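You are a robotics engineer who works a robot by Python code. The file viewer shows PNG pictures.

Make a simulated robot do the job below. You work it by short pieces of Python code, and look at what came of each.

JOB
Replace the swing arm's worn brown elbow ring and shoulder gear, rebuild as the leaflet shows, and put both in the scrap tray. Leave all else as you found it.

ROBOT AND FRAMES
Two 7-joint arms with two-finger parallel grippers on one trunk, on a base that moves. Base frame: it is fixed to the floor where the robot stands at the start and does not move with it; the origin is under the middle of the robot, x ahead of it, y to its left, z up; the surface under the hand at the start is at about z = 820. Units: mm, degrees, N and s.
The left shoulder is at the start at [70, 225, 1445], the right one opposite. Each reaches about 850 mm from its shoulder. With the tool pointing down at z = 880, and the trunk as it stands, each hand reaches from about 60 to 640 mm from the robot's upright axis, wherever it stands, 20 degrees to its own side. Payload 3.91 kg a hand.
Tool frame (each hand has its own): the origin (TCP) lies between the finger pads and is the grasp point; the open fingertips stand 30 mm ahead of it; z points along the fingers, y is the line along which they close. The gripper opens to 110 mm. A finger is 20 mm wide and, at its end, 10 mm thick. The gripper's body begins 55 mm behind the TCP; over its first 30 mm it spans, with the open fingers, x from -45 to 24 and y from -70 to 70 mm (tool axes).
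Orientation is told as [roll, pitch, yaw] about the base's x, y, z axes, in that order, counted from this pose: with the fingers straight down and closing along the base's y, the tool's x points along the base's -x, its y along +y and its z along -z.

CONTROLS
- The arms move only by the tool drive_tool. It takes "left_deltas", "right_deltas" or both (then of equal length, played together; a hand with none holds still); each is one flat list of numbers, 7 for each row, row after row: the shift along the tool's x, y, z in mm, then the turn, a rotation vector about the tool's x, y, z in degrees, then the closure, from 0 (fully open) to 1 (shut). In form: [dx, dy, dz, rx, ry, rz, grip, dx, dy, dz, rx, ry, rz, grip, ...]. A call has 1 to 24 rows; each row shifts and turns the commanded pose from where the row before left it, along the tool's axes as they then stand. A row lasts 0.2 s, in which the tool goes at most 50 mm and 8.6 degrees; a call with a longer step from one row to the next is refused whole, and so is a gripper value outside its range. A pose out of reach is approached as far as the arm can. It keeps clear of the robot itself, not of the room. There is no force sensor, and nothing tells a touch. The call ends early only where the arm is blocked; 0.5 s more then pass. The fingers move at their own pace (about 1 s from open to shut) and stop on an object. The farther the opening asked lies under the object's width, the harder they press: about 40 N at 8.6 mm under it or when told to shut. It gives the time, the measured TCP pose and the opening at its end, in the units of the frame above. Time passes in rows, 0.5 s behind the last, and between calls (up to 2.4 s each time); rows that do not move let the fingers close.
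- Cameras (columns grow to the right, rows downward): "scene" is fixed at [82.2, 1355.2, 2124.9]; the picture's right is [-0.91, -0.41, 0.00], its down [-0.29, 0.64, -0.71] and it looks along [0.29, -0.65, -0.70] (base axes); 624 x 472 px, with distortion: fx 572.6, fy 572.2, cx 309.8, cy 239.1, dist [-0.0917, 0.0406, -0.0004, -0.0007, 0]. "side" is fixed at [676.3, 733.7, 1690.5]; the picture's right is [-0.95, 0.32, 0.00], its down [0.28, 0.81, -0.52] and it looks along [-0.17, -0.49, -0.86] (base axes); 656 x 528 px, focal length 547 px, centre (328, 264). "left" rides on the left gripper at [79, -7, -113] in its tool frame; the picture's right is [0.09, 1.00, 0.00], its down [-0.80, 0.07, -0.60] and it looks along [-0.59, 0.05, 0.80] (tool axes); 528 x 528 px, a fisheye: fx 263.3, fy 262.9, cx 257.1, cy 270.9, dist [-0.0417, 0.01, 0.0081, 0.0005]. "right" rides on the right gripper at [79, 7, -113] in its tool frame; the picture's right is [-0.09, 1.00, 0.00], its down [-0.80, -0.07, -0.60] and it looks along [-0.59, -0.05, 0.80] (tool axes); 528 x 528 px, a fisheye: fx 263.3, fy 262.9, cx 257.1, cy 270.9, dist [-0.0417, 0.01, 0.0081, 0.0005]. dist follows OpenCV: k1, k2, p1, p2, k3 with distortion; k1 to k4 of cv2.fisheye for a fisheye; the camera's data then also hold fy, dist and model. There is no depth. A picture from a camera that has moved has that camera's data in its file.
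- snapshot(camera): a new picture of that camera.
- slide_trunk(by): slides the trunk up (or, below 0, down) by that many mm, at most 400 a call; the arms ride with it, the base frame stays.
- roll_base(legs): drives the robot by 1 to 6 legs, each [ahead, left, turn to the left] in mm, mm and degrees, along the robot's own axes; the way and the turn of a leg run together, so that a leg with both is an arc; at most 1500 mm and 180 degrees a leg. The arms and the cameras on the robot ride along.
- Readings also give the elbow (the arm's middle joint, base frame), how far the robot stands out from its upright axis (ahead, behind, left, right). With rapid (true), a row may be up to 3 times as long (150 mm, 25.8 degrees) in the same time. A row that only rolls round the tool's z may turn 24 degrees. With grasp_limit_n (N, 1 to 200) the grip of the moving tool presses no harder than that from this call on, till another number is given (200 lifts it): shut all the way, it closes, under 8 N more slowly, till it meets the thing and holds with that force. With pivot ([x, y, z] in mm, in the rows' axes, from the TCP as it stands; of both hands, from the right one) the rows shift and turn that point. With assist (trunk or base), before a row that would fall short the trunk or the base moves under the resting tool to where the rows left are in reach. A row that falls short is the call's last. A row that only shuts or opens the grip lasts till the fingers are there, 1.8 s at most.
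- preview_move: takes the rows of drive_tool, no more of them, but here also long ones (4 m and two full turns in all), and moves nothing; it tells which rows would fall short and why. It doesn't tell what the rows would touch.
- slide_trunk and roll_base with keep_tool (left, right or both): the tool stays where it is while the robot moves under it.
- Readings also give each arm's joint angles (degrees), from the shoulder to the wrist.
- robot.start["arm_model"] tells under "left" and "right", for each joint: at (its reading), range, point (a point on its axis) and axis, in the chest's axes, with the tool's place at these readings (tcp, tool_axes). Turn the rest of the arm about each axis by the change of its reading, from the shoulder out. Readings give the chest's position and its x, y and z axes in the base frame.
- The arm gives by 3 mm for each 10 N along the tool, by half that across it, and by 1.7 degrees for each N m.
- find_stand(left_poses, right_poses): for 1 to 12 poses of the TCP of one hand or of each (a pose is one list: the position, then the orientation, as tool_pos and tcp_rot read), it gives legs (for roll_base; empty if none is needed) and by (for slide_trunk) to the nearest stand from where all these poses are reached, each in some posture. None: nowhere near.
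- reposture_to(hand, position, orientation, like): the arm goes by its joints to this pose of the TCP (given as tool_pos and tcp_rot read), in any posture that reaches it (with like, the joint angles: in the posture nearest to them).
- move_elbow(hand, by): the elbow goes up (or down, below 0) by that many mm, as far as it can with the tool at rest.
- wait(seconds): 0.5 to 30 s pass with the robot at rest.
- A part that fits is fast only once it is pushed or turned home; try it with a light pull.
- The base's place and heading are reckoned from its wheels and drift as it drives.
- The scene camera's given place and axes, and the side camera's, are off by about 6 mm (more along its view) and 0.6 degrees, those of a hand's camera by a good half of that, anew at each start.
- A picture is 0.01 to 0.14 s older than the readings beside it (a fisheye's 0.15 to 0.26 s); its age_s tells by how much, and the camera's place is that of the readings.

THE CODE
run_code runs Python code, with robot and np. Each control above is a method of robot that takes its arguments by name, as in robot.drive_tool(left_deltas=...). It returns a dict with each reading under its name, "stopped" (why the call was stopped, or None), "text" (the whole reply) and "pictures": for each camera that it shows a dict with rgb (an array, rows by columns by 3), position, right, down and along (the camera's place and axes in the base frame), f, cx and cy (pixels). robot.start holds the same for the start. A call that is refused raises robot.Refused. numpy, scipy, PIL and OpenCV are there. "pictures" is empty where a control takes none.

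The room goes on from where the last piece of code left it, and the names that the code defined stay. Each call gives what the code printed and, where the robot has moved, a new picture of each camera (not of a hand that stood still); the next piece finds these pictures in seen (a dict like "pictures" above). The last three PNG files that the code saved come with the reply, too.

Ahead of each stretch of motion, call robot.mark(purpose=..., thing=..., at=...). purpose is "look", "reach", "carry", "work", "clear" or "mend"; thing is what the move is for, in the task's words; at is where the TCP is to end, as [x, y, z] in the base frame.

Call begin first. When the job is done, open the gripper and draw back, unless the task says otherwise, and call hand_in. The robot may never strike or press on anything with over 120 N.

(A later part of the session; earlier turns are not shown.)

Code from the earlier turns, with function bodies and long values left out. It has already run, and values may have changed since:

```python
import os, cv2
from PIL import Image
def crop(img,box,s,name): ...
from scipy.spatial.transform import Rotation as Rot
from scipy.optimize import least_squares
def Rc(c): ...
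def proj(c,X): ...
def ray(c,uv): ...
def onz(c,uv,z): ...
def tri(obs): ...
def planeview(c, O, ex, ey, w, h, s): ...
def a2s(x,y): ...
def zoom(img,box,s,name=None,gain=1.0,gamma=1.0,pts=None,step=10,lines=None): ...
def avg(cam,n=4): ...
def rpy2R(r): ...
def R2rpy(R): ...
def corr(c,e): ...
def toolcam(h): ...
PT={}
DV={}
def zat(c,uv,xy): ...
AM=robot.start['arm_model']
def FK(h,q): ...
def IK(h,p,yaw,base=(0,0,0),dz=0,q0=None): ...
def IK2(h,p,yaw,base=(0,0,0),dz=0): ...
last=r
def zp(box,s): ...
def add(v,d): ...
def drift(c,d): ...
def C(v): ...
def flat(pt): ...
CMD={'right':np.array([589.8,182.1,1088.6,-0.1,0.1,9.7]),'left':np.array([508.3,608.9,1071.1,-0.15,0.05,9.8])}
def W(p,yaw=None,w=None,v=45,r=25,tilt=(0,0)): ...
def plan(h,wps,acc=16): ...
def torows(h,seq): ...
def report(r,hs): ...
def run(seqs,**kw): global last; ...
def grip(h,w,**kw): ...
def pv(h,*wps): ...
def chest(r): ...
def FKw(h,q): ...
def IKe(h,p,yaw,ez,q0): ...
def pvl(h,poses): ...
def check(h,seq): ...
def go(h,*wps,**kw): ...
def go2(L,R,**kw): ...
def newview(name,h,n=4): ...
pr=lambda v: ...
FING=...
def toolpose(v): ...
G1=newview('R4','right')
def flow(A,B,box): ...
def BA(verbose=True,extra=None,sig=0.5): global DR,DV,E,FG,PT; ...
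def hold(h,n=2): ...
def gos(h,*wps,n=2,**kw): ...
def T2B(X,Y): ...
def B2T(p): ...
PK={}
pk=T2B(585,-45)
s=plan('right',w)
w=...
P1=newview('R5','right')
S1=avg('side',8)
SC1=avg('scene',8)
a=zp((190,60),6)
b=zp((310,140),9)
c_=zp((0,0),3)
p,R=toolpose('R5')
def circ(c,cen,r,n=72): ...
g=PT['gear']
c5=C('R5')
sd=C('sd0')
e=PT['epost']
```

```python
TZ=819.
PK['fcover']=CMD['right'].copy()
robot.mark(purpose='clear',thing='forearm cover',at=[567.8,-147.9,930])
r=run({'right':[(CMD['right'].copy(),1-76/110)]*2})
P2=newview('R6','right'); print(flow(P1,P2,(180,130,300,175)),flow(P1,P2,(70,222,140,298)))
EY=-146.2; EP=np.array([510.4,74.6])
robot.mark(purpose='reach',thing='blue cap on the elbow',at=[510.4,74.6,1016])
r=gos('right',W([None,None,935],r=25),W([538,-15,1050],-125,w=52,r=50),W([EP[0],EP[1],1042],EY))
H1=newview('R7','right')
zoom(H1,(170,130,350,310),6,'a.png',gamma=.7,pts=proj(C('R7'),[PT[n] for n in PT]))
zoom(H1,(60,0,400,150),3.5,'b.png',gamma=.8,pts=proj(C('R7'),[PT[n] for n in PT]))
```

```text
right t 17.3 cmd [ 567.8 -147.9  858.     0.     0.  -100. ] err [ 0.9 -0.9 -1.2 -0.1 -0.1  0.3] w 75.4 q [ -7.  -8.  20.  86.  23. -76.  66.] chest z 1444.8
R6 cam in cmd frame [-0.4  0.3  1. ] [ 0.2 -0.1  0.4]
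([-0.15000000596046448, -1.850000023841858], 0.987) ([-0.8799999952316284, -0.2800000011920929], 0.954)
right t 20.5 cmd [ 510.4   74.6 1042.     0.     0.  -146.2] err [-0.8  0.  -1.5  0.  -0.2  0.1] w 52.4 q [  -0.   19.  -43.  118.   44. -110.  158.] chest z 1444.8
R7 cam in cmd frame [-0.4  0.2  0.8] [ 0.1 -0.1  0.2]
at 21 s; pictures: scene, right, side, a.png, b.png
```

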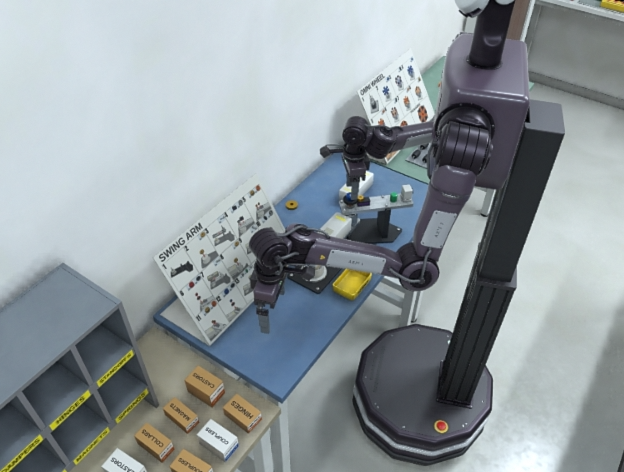

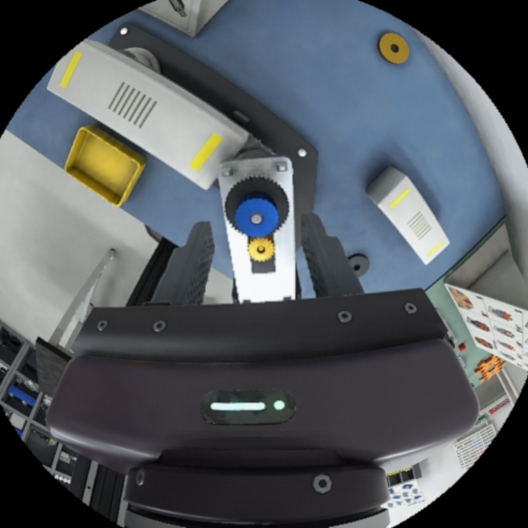

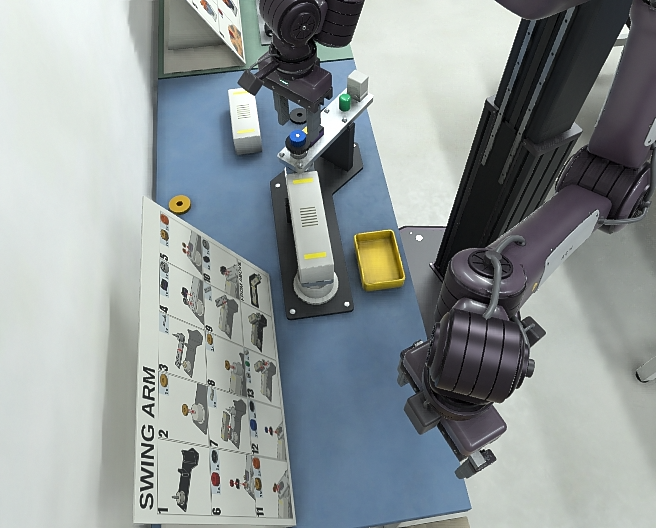

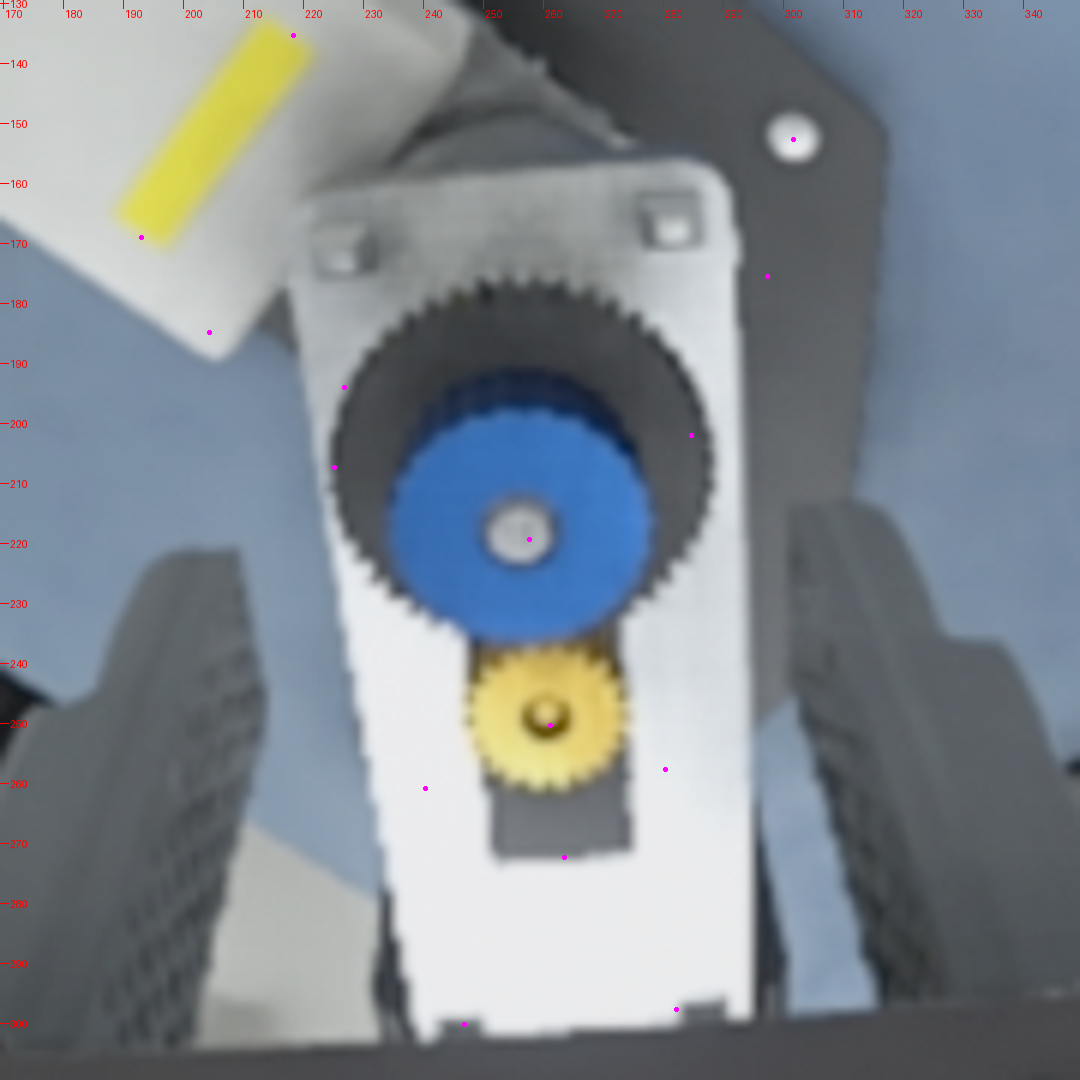

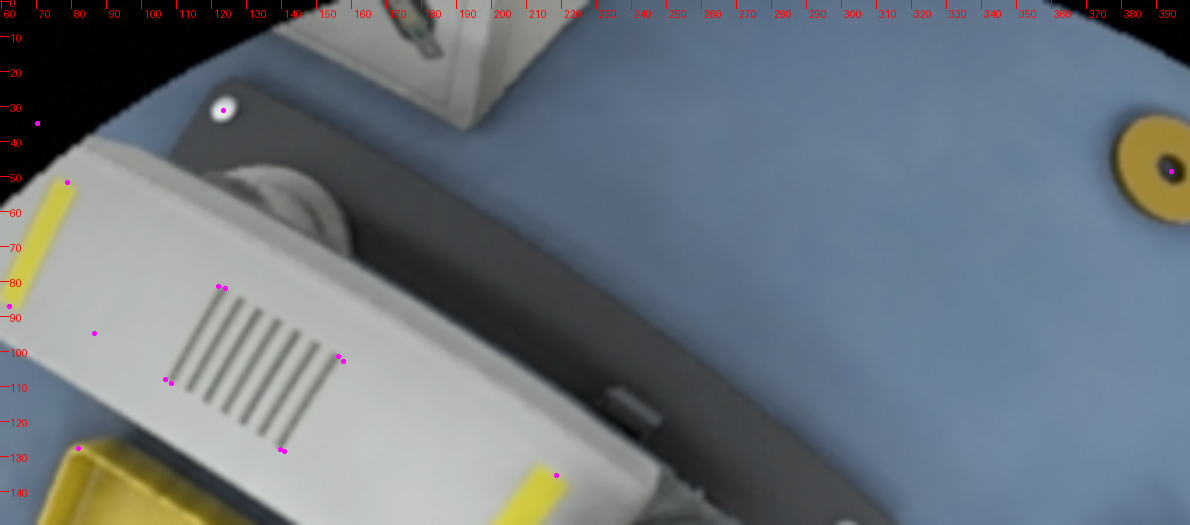

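```python
a=zp((170,130),6); b=zp((60,0),3.5)
add('R7',{'epost':a(520,534),'epin':a(547,717),'screwC':a(793,138),'ue_n':a(139,232),'ue_f':a(291,33),'screwB':b(223,108),'us_f':b(66,180),'ring':b(1171,169),'uv1n':b(279,448),'uv4n':b(338,355),'uv2n':b(169,383),'uv3n':b(224,287)})
FING+=[('right',52.3,(10,-1),a(239,548)),('right',52.3,(10,1),a(789,509))]
BA()
p,R=toolpose('R7'); print('tool',p,R2rpy(R),'post',PT['epost'],R.T@(PT['epost']-p),PT['epin'],PT['ring'],PT['gear'])
e=PT['epost']; c7=C('R7'); sd=C('sd0')
LL=[(e[2],14),(e[2]-14,14),(e[2]-14,22)]
zoom(H1,(215,165,300,270),10,'a.png',gamma=.6,lines=[circ(c7,[e[0],e[1],z],r) for z,r in LL])
zoom(S1,(270,115,330,180),16,'b.png',gamma=.5,lines=[circ(sd,[e[0],e[1],z],r) for z,r in LL+[(e[2]-22,22),(955,15)]])
```

```text
cost 37.86637990114372 drift [-4.2 -2.6 -0.2] fg [ 0.9  0.2 -0.5]
side [-2.2  -1.7   0.05  0.23  0.27  0.05]
scene [ 1.2  -0.69 -1.77 -0.3  -0.32  0.12]
left [ 0.02  1.36  2.96  0.03  0.17 -0.09]
right [-0.62  1.84  6.07  0.24 -0.35  0.2 ]
sd0 rms 0.27 {} 
sc0 rms 0.24 {} 
L0 rms 0.26 {} [-0.2  0.3 -0.4  0.   0.1 -0. ]
R0 rms 0.17 {} [ 0.1 -0.3  0.1 -0.  -0.   0. ]
R1 rms 0.15 {} [-0.3 -0.4  0.2 -0.3  0.2  0. ]
L1 rms 0.16 {} [ 0.3  0.4  0.5 -0.2 -0.1  0. ]
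R2 rms 0.13 {} [-2.2  1.  -1.7 -0.2 -0.8  1.1]
R4 rms 0.14 {} [-0.3 -0.4  0.1 -0.  -0.  -0.1]
R5 rms 0.05 {} [ 0.1  0.1  0.1  0.  -0.   0. ]
R7 rms 0.14 {} [ 0.1  0.1  0.1  0.  -0.  -0. ]
tool [ 509.9   73.6 1041.4] [  -0.    -0.2 -146. ] post [511.9  74.8 998.7] [ 2.4  0.1 42.7] [486.1  56.5 985.5] [744.9  12.  828.5] [ 448.4 -144.8  827. ]
at 21 s; pictures: a.png, b.png
```

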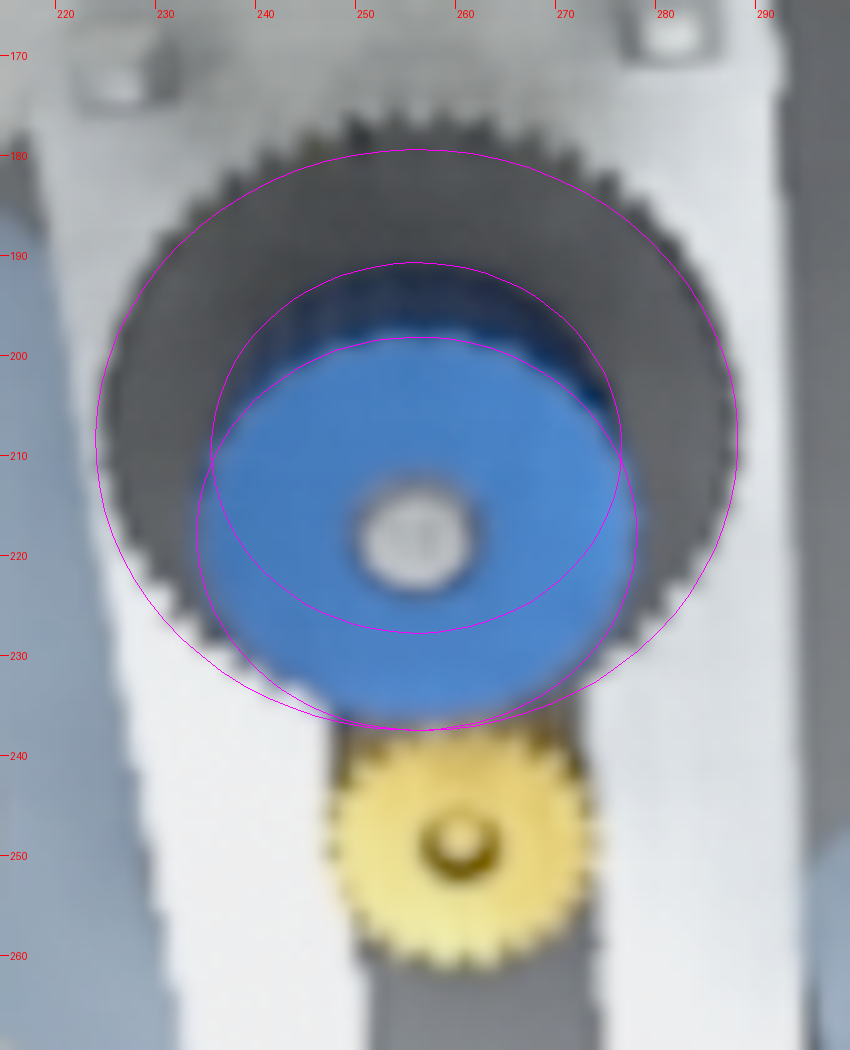

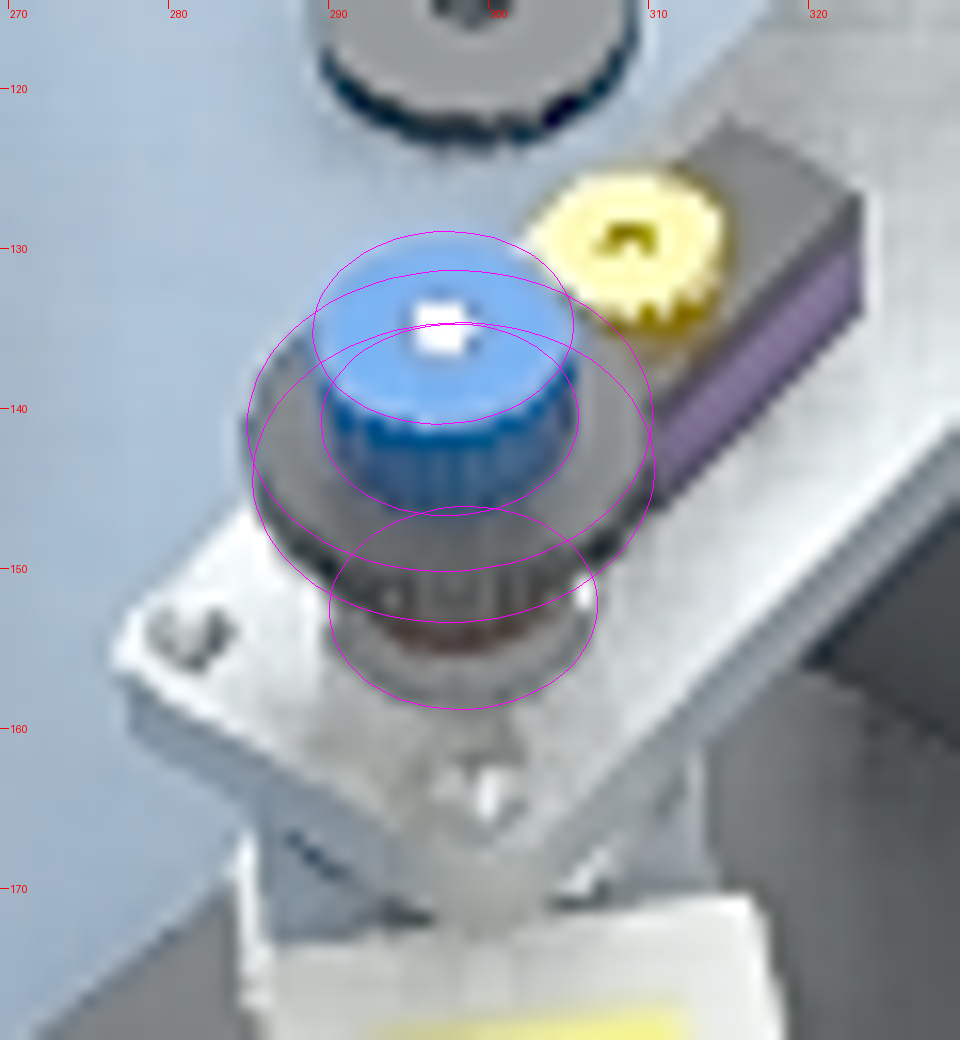

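```python
EP=np.array([512.4,75.9])
r=go('right',W([EP[0],EP[1],1017],EY,v=15,w=44))
r=grip('right',0)
CAP0=newview('R8','right')
robot.mark(purpose='work',thing='blue cap on the elbow',at=[512.4,75.9,1027])
r=gos('right',W([None,None,1027],v=4),n=1)
CAP1=newview('R9','right')
im=Image.new('RGB',(1440,900)); im.paste(zoom(CAP0,(200,150,320,300),6,gamma=.7),(0,0)); im.paste(zoom(CAP1,(200,150,320,300),6,gamma=.7),(720,0)); im.save('a.png')
```

```text
right t 21.4 cmd [ 512.4   75.9 1017.     0.     0.  -146.2] err [-0.8  1.  -1.3  0.  -0.3  0.1] w 43.5 q [  -2.   17.  -42.  114.   45. -105.  155.] chest z 1444.8
right t 22.6 cmd [ 512.4   75.9 1017.     0.     0.  -146.2] err [-0.3  0.6 -1.7  0.1 -0.1  0. ] w 27.1 q [  -2.   17.  -42.  114.   45. -105.  155.] chest z 1444.8
R8 cam in cmd frame [-1.7 -1.2  0.3] [ 0.1 -0.1  0.1]
right t 23.5 cmd [ 512.4   75.9 1027.     0.     0.  -146.2] err [-1.   1.9 -6.9  0.6 -0.1  0.5] w 26.9 q [  -2.   18.  -43.  115.   45. -106.  156.] chest z 1443.6
R9 cam in cmd frame [-0.2 -2.7  6.8] [ 0.2 -0.7  0.1]
at 24 s; pictures: scene, right, side, a.png
```

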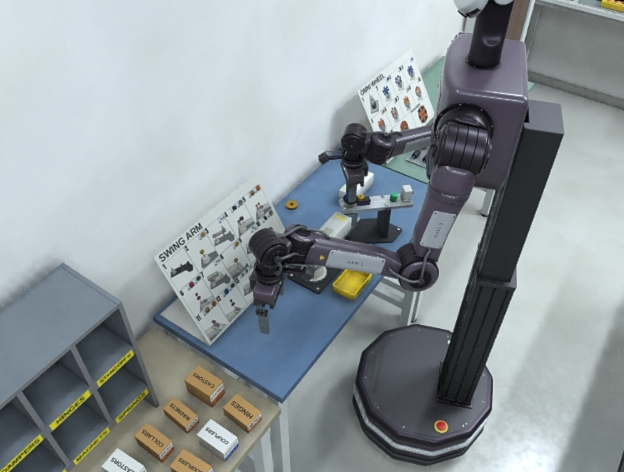

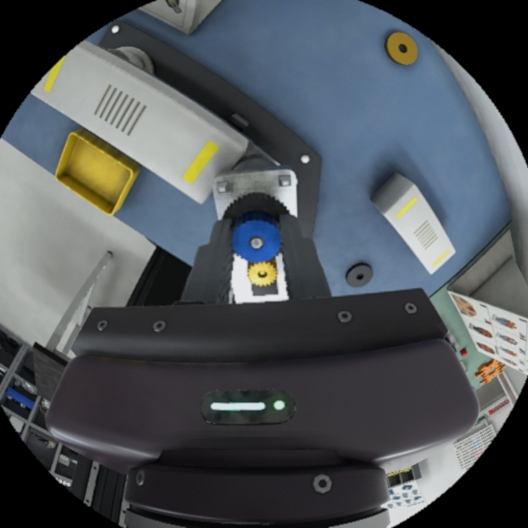

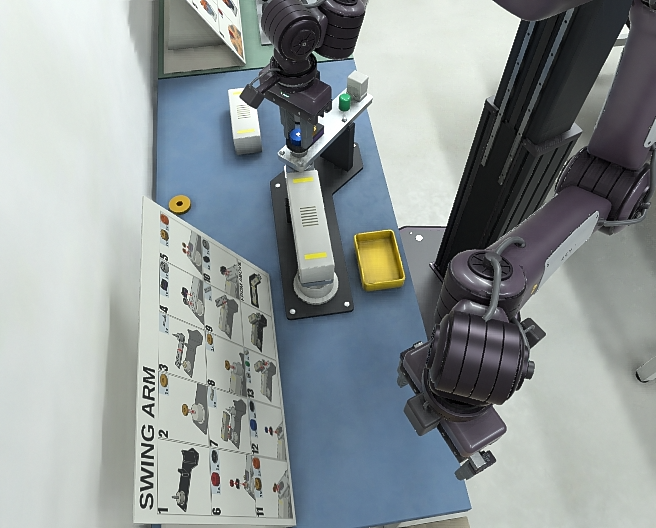

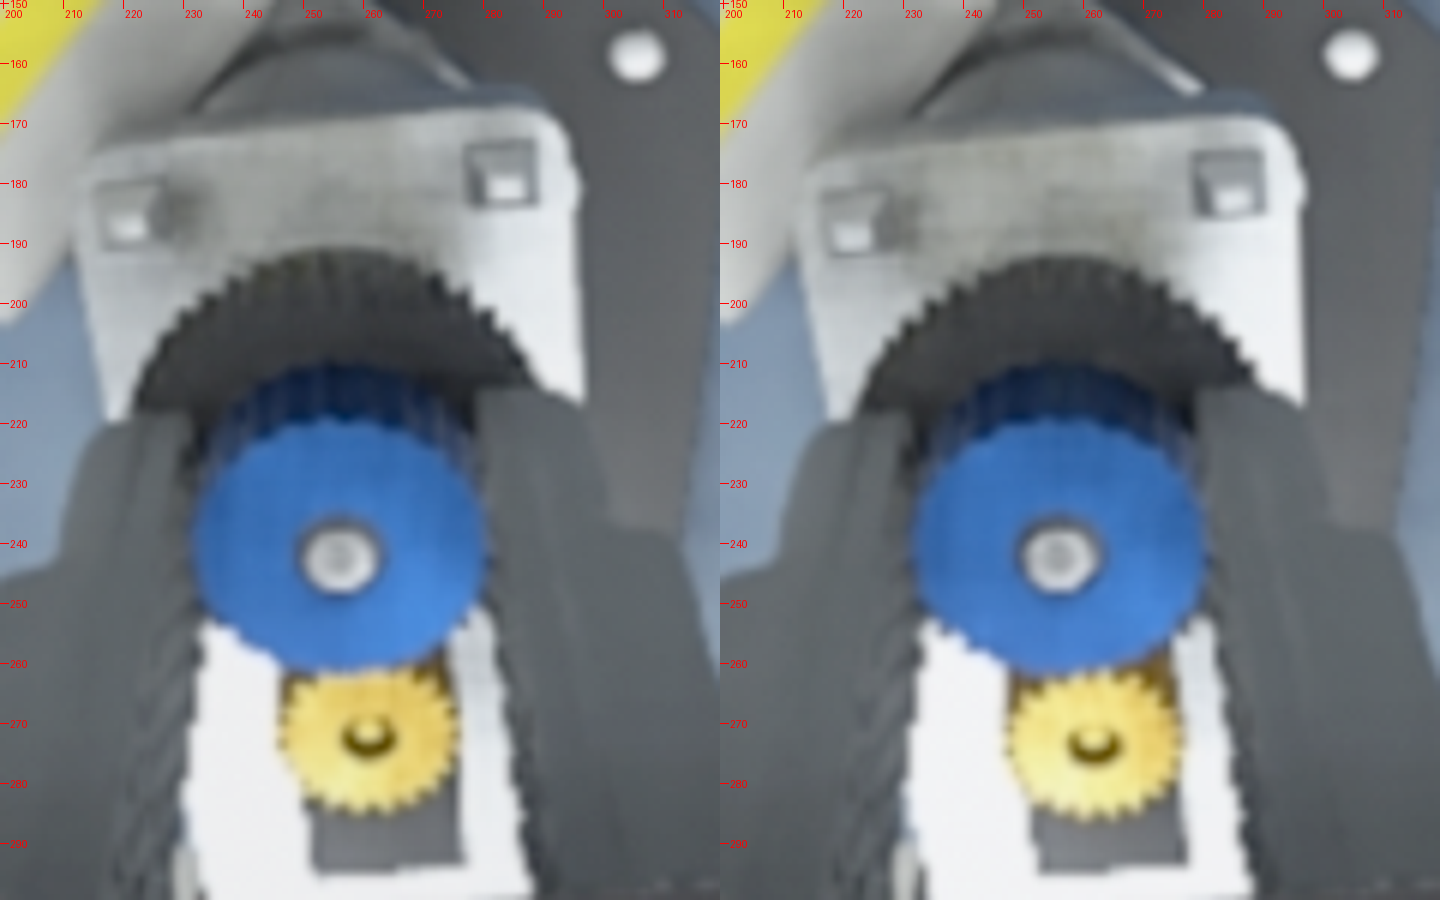

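```python
S2=avg('side',8)
for nm,bx in {'ustripe elbow':(288,174,318,188),'uvent':(295,202,322,230),'ustripe sh':(298,248,330,262),'screwC':(270,178,285,192),'block':(345,66,375,104),'link end':(276,148,305,168)}.items():
    print(nm,flow(S1,S2,bx))
print('px per mm z',proj(C('sd0'),[PT['ue_n']+[0,0,1]])-proj(C('sd0'),[PT['ue_n']]),)
print(np.round((proj(C('sd0'),[PT['ue_n']+[0,0,10]])-proj(C('sd0'),[PT['ue_n']])),2))
im=Image.new('RGB',(1440,1100)); im.paste(zoom(S1,(265,60,385,240),6,gamma=.8),(0,0)); im.paste(zoom(S2,(265,60,385,240),6,gamma=.8),(720,0)); im.save('a.png')
L2=avg('left',8); zoom(L2,(0,190,260,400),5,'b.png',gamma=.8)
```

```text
ustripe elbow ([-2.609999895095825, -0.8299999833106995], 0.978)
uvent ([-0.6499999761581421, -3.0899999141693115], 0.698)
Traceback (most recent call last):
  File "code30", line 4, in <module>
    print(nm,flow(S1,S2,bx))
             ~~~~^^^^^^^^^^
  File "code21", line 6, in flow
    M=np.eye(2,3,dtype=np.float32); cc,M=cv2.findTransformECC(g(A),g(B),M,cv2.MOTION_TRANSLATION,(3,100,1e-5),None,3); return M[:,2].round(2).tolist(),round(cc,3)
                                         ~~~~~~~~~~~~~~~~~~~~^^^^^^^^^^^^^^^^^^^^^^^^^^^^^^^^^^^^^^^^^^^^^^^^^^^^^^^^
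cv2.error: OpenCV(4.12.0) /io/opencv/modules/video/src/ecc.cpp:574: error: (-7:Iterations do not converge) NaN encountered. in function 'findTransformECC'
at 24 s; pictures: none, as the robot has not moved
```

```python
def hp(c,s1=.8,s2=3):
    g=np.log(c['rgb'].astype(np.float32)+15); return cv2.GaussianBlur(g,(0,0),s1)-cv2.GaussianBlur(g,(0,0),s2)
def flow(A,B,box,m=8):
    x0,y0,x1,y1=box; a=hp(A); b=np.pad(hp(B),((m,m),(m,m),(0,0)))
    k=4; up=lambda z:cv2.resize(z,None,fx=k,fy=k,interpolation=cv2.INTER_CUBIC)
    M=cv2.matchTemplate(up(b[y0:y1+2*m,x0:x1+2*m]),up(a[y0:y1,x0:x1]),cv2.TM_CCORR_NORMED)
    j,i=np.unravel_index(M.argmax(),M.shape); d=[0,0]
    if 0<i<M.shape[1]-1 and 0<j<M.shape[0]-1:
        d=[.5*(M[j,i-1]-M[j,i+1])/(M[j,i-1]-2*M[j,i]+M[j,i+1]),.5*(M[j-1,i]-M[j+1,i])/(M[j-1,i]-2*M[j,i]+M[j+1,i])]
    return [round(float((i+d[0])/k-m),2),round(float((j+d[1])/k-m),2)],round(float(M.max()),2)
for nm,bx in {'ustripe elbow':(288,174,318,188),'uvent':(295,202,322,230),'ustripe sh':(298,248,330,262),'screwC':(270,178,285,192),'block':(345,66,375,104),'link end':(276,148,305,168)}.items():
    print(nm,flow(S1,S2,bx,4))
print(np.round((proj(C('sd0'),[PT['ue_n']+[0,0,10]])-proj(C('sd0'),[PT['ue_n']])),2))
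im=Image.new('RGB',(1440,1100)); im.paste(zoom(S1,(265,60,385,240),6,gamma=.8),(0,0)); im.paste(zoom(S2,(265,60,385,240),6,gamma=.8),(720,0)); im.save('a.png')
L2=avg('left',8); zoom(L2,(0,190,260,400),5,'b.png',gamma=.8)
```

```text
ustripe elbow ([-0.06, -0.88], 0.97)
uvent ([0.06, -0.25], 0.93)
ustripe sh ([0.14, 0.26], 0.99)
screwC ([-0.1, -0.12], 0.99)
block ([-0.27, 0.13], 0.86)
link end ([0.05, -2.04], 0.86)
[[-0.2 -3.7]]
at 24 s; pictures: a.png, b.png
```

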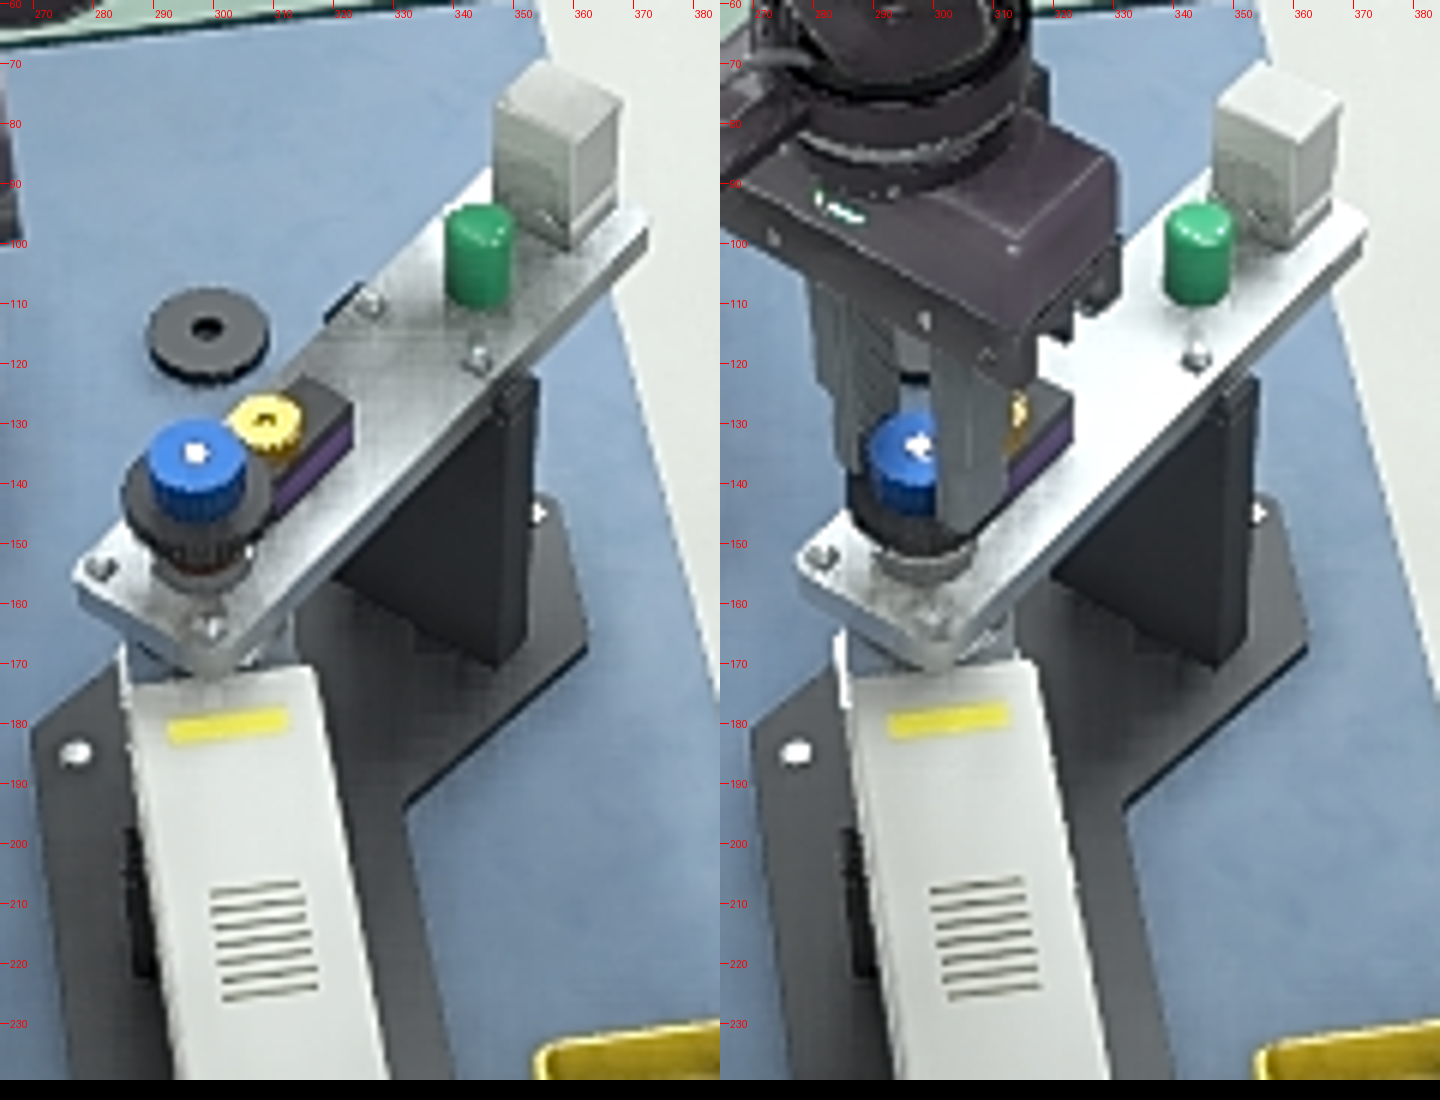

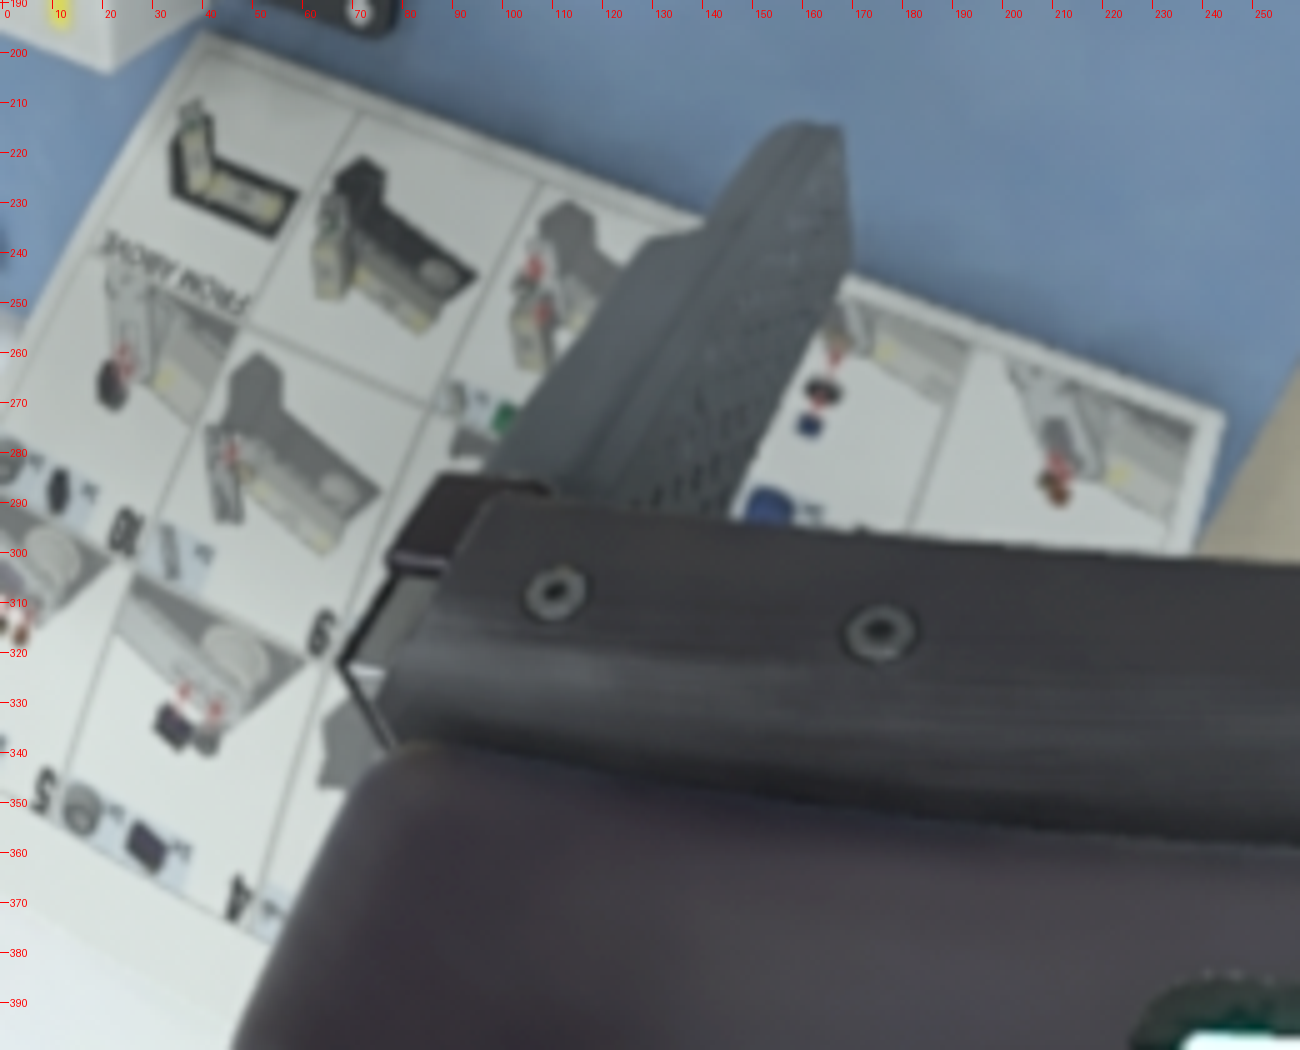

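```python
r=gos('right',W([None,None,1031.5],v=2),n=1)
CAP2=newview('R10','right')
im=Image.new('RGB',(1440,900)); im.paste(zoom(CAP1,(200,150,320,300),6,gamma=.7),(0,0)); im.paste(zoom(CAP2,(200,150,320,300),6,gamma=.7),(720,0)); im.save('a.png')
S3=avg('side',4)
for nm,bx in {'ustripe elbow':(288,174,318,188),'ustripe sh':(298,248,330,262),'block':(345,66,375,104),'link end':(276,148,305,168)}.items():
    print(nm,flow(S1,S3,bx,6))
```

```text
right t 24.4 cmd [ 512.4   75.9 1031.5    0.     0.  -146.2] err [ 0.8  3.5 -7.4  0.6 -0.2  0.4] w 26.9 q [  -1.   18.  -43.  116.   45. -106.  157.] chest z 1446.2
R10 cam in cmd frame [ 1.  -4.4  7.1] [ 0.1 -0.5  0.1]
ustripe elbow ([-0.03, -1.27], 0.97)
ustripe sh ([0.25, 0.72], 0.99)
block ([-0.07, -0.82], 0.81)
link end ([-0.22, -2.65], 0.87)
at 24 s; pictures: scene, right, side, a.png
```

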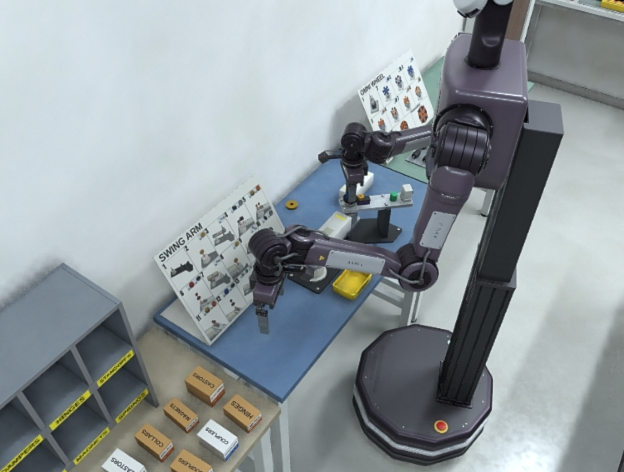

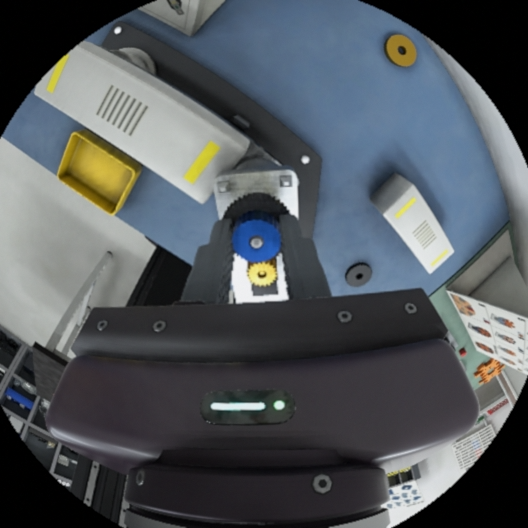

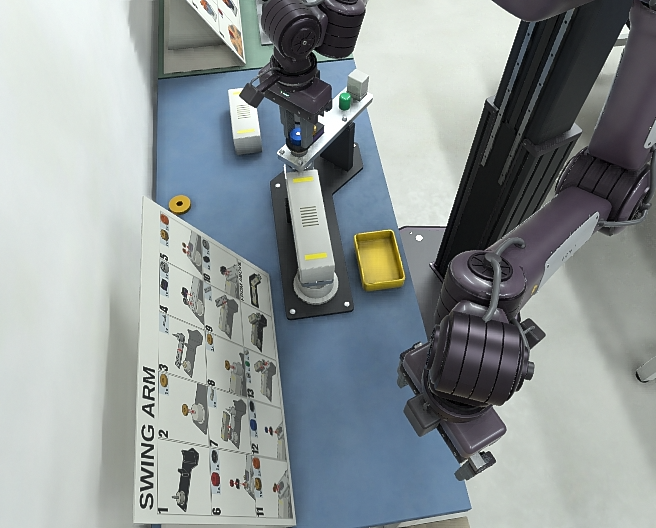

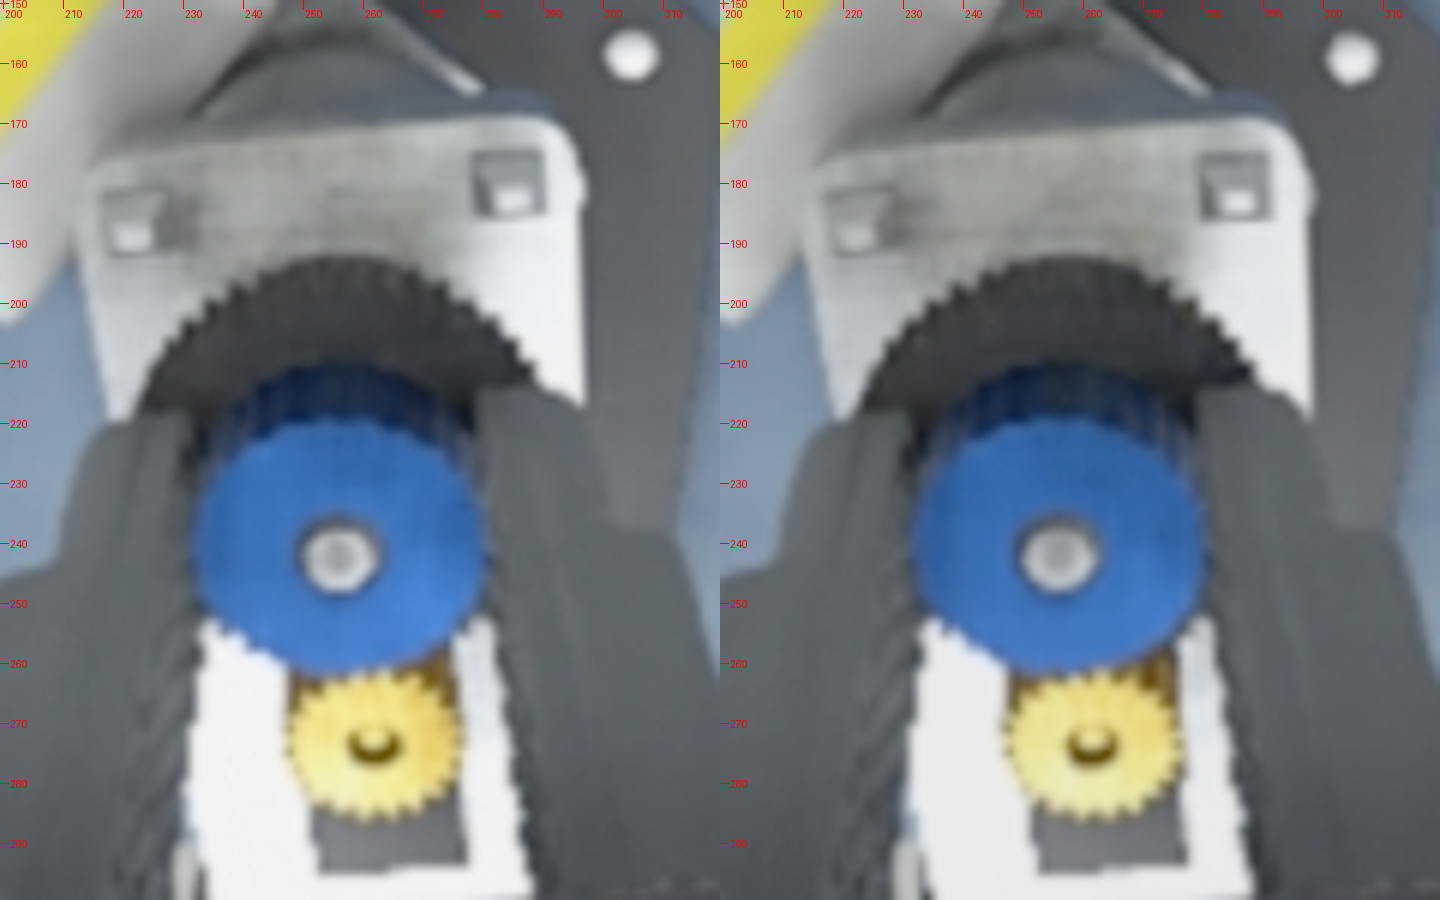

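```python
robot.mark(purpose='work',thing='blue cap on the elbow',at=[512.4,75.9,1020])
r=gos('right',W([None,None,1020],v=6,r=1),W([None,None,1020],EY+40,v=40),n=2)
CAP3=newview('R11','right')
im=Image.new('RGB',(1440,900)); im.paste(zoom(CAP0,(200,150,320,300),6,gamma=.7),(0,0)); im.paste(zoom(CAP3,(200,150,320,300),6,gamma=.7),(720,0)); im.save('a.png')
S3=avg('side',4)
for nm,bx in {'ustripe elbow':(288,174,318,188),'ustripe sh':(298,248,330,262),'block':(345,66,375,104),'link end':(276,148,305,168)}.items():
    print(nm,flow(S1,S3,bx,6))
```

```text
right t 26.9 cmd [ 512.4   75.9 1020.     0.     0.  -106.2] err [ 1.2 -0.1 -2.   0.1  0.1 -0.2] w 24.8 q [  -6.   14.  -36.  116.   32. -104.  122.] chest z 1443.8
R11 cam in cmd frame [-0.8  1.5  1.1] [-0.1  0.1 -0.1]
ustripe elbow ([-0.44, 0.13], 0.98)
ustripe sh ([0.13, -0.01], 0.99)
block ([-0.4, 0.02], 0.89)
link end ([-0.37, 0.08], 0.92)
at 27 s; pictures: scene, right, side, a.png
```

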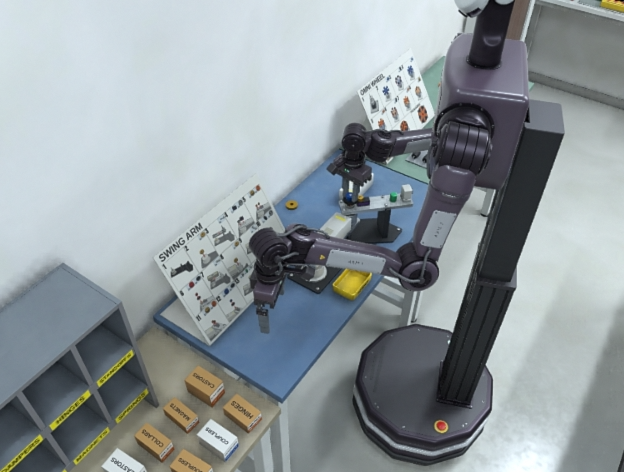

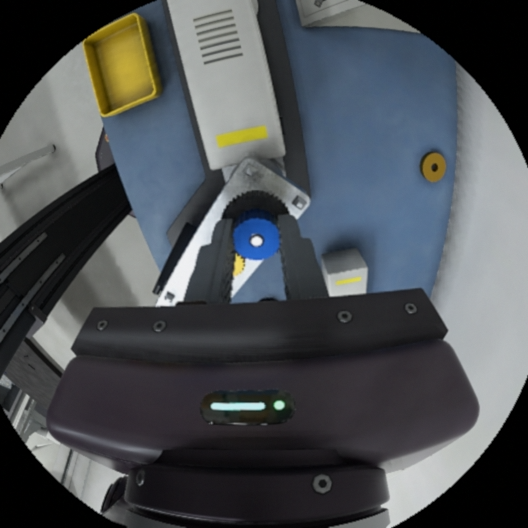

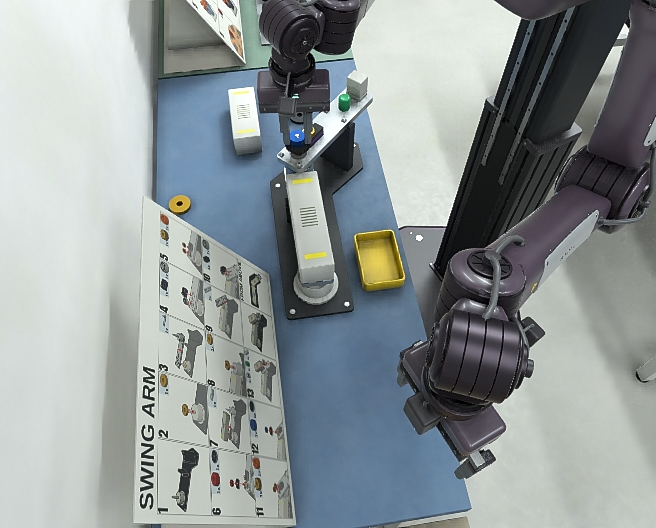

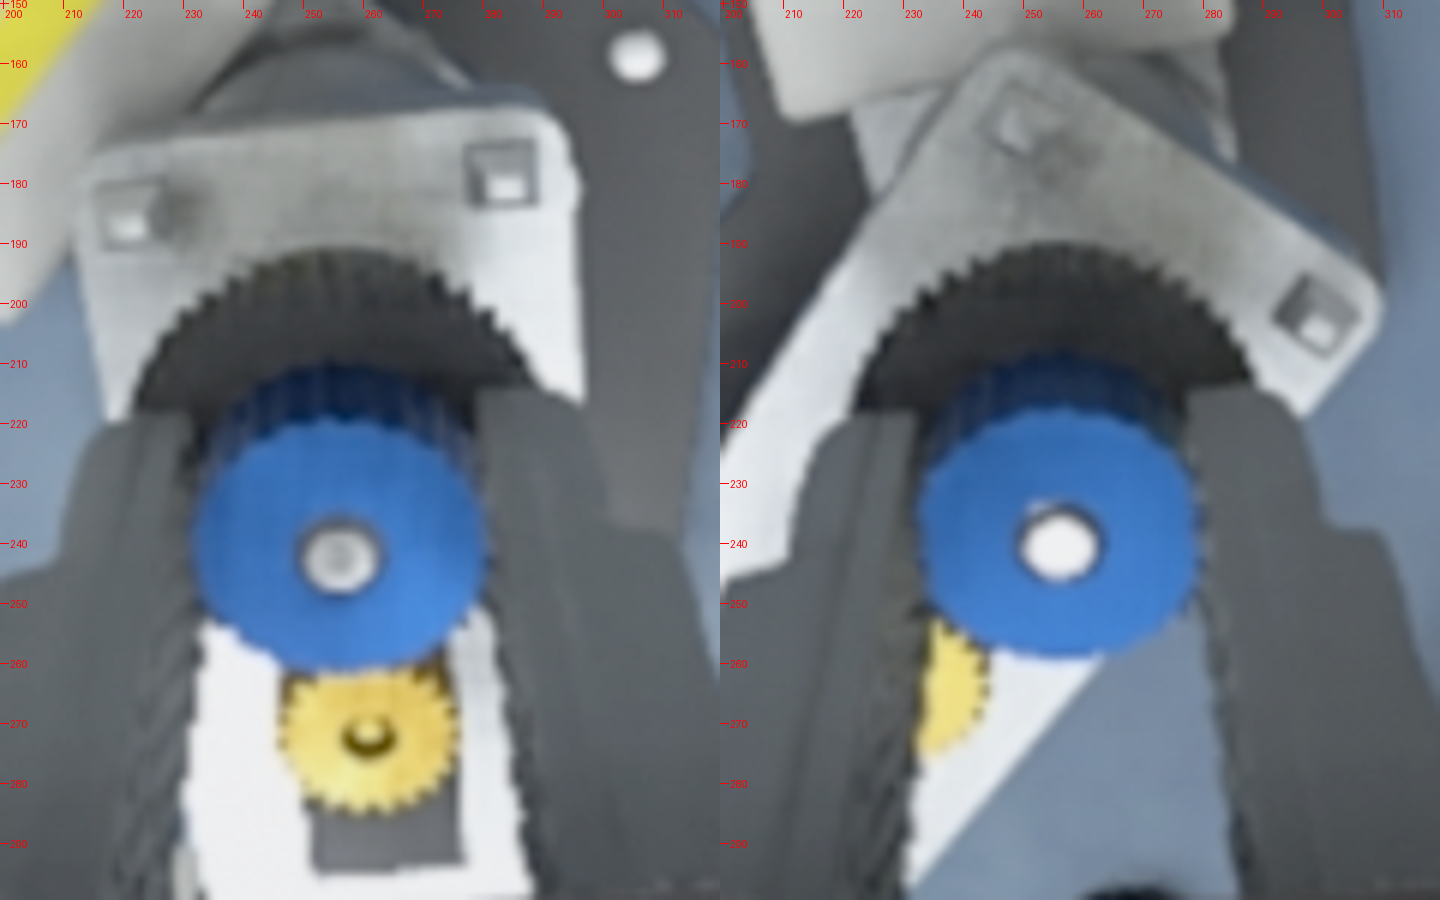

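```python
CMD['left']=np.array([507.3,607.8,1071.4,-0.15,0.0,9.8])
phi=-70; ph=np.array([np.cos(np.radians(phi)),np.sin(np.radians(phi))])
cp=np.array([525.5,146.]); lt=cp-14.1*ph; print(lt)
wl=[W([lt[0]-8,lt[1]+30,1005],phi,w=0,tilt=(0,-45),r=30),W([lt[0],lt[1],975],phi,tilt=(0,-45),v=15)]
s=plan('left',wl); print(len(s)); check('left',s+[(np.array([lt[0],lt[1],960,0,-45,phi]),1.)])
for q,g in s: print(q)
```

```text
[520.7 159.2]
17
Traceback (most recent call last):
  File "code34", line 6, in <module>
    s=plan('left',wl); print(len(s)); check('left',s+[(np.array([lt[0],lt[1],960,0,-45,phi]),1.)])
                                      ~~~~~^^^^^^^^^^^^^^^^^^^^^^^^^^^^^^^^^^^^^^^^^^^^^^^^^^^^^^^
  File "code17", line 7, in check
    if 'every row is in reach' not in t: raise RuntimeError('preview: '+t)
                                         ^^^^^^^^^^^^^^^^^^^^^^^^^^^^^^^^^
RuntimeError: preview: left hand would fall short: row 7, 9, 10, 11, 12, 13, 14, 15, 16, 17, 18 (row 7: the arm would meet the robot's body; short by 30.0 mm and 7.0 degrees; another posture of the arm reaches the last pose; with assist the robot looks for a place from which the rows are in reach)
at 27 s; pictures: scene, side
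```

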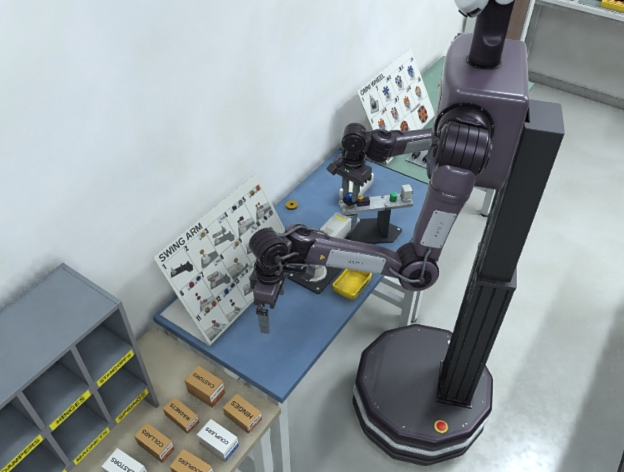

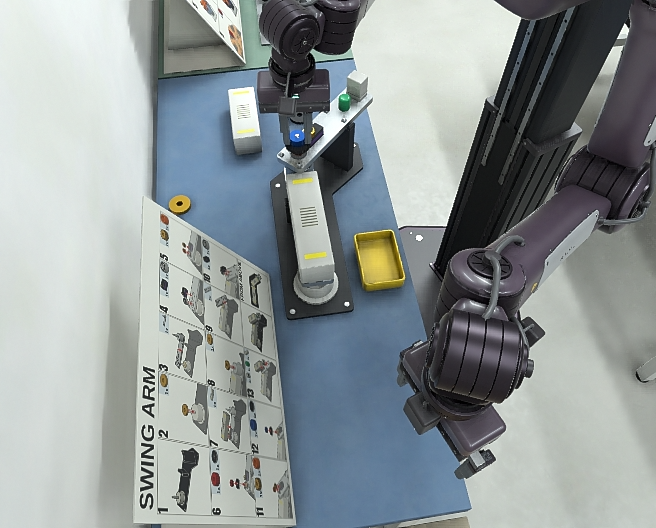

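```python
def tryL(phi,L,cp=np.array([525.5,146.]),first=None):
    ph=np.array([np.cos(np.radians(phi)),np.sin(np.radians(phi))]); s_,c__=np.sin(np.radians(L)),np.cos(np.radians(L))
    lt=cp-(30*s_-10*c__)*ph; z=940+30*c__+10*s_
    wl=(first or [])+[W([lt[0]-8,lt[1]+30,z+35],phi,w=0,tilt=(0,-L),r=30),W([lt[0],lt[1],z+6],phi,tilt=(0,-L),v=15)]
    s=plan('left',wl)
    try: check('left',s+[(np.array([lt[0],lt[1],z-8,0,-L,phi]),1.)]); return 'ok',wl,lt,z
    except RuntimeError as e: return str(e)[30:200],wl,lt,z
for phi in (-100,-85,-70,-50,-30):
    for L in (30,45):
        print(phi,L,tryL(phi,L)[0])
def IKr(h,pose,q0):
    rg=np.array(AM[h]['range']); Rt=rpy2R(pose[3:]); q0=np.array(q0,float)
    def f(q):
        a,R,pts=FKw(h,q)
        return np.concatenate([a-pose[:3],np.degrees(Rot.from_matrix(R@Rt.T).as_rotvec())*3,0.02*(q-q0)])
    s=least_squares(f,np.clip(q0,rg[:,0]+.01,rg[:,1]-.01),bounds=(rg[:,0],rg[:,1])); return np.linalg.norm(s.fun[:6]),s.x
q=last['left_joint angles']
for p_,g in s[::2]:
    e,q=IKr('left',p_,q); print(round(e,1),q.round(),FKw('left',q)[2][3])
```

```text
-100 30 short: row 10, 15, 17, 18, 19, 20 (row 10: the arm would meet the robot's body; short by 19.0 mm and 5.0 degrees; another posture of the arm reaches the last pose; with a
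-100 45 short: row 8, 14, 15, 16, 17, 18, 19, 20, 21 (row 8: the arm would meet the robot's body; short by 17.0 mm and 5.0 degrees; another posture of the arm reaches the last po
-85 30 short: row 9, 12, 13, 14, 15, 16, 17, 18, 19 (row 9: the arm would meet the robot's body; short by 5.0 mm and 1.0 degrees; another posture of the arm reaches the last pos
-85 45 short: row 7, 9, 10, 11, 12, 13, 14, 15, 16, 17, 18, 19 (row 7: the arm would meet the robot's body; short by 9.0 mm and 2.0 degrees; another posture of the arm reaches t
-70 30 short: row 8, 10, 11, 12, 13, 14, 15, 16, 17 (row 8: the arm would meet the robot's body; short by 7.0 mm and 1.0 degrees; another posture of the arm reaches the last pos
-70 45 short: row 7, 9, 10, 11, 12, 13, 14, 15, 16, 17, 18 (row 7: the arm would meet the robot's body; short by 30.0 mm and 7.0 degrees; another posture of the arm reaches the 
-50 30 short: row 8, 9, 10, 11, 12, 13, 14, 15, 16 (row 8: the arm would meet the robot's body; short by 21.0 mm and 3.0 degrees; another posture of the arm reaches the last pos
-50 45 short: row 6, 7, 8, 9, 10, 11, 12, 13, 14, 15, 16 (row 6: the arm would meet the robot's body; short by 22.0 mm and 4.0 degrees; another posture of the arm reaches the la
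-30 30 ok
-30 45 short: row 6, 7, 8, 9, 10, 11, 12, 13, 14, 15, 16 (row 6: the arm would meet the robot's body; short by 31.0 mm and 4.0 degrees; another posture of the arm reaches the la
0.0 [   5.   12.   17.  101.   29. -111.  -47.] [ 216.4  424.4 1155.9]
0.0 [  -0.    5.   15.  109.   28. -106.  -54.] [ 193.7  381.5 1146.3]
0.0 [ -7.  -7.  14. 117.  26. -98. -65.] [ 170.3  313.6 1146.6]
0.0 [-12. -22.  14. 121.  20. -92. -79.] [ 160.6  236.7 1166.8]
0.2 [  -7.  -23.    3.  114.   81.  -93. -141.] [ 187.   231.8 1168.1]
12.0 [  -7.  -23.   -2.  109.   84. -100. -151.] [ 187.   230.  1168.8]
22.1 [  -5.  -23.   -7.  101.   84. -107. -158.] [ 195.8  230.2 1169.1]
34.2 [  -3.  -23.   -8.   95.   84. -109. -159.] [ 207.4  231.6 1169.3]
46.9 [  -1.  -23.  -10.   90.   84. -108. -158.] [ 217.2  232.9 1169.8]
at 27 s; pictures: scene, side
```

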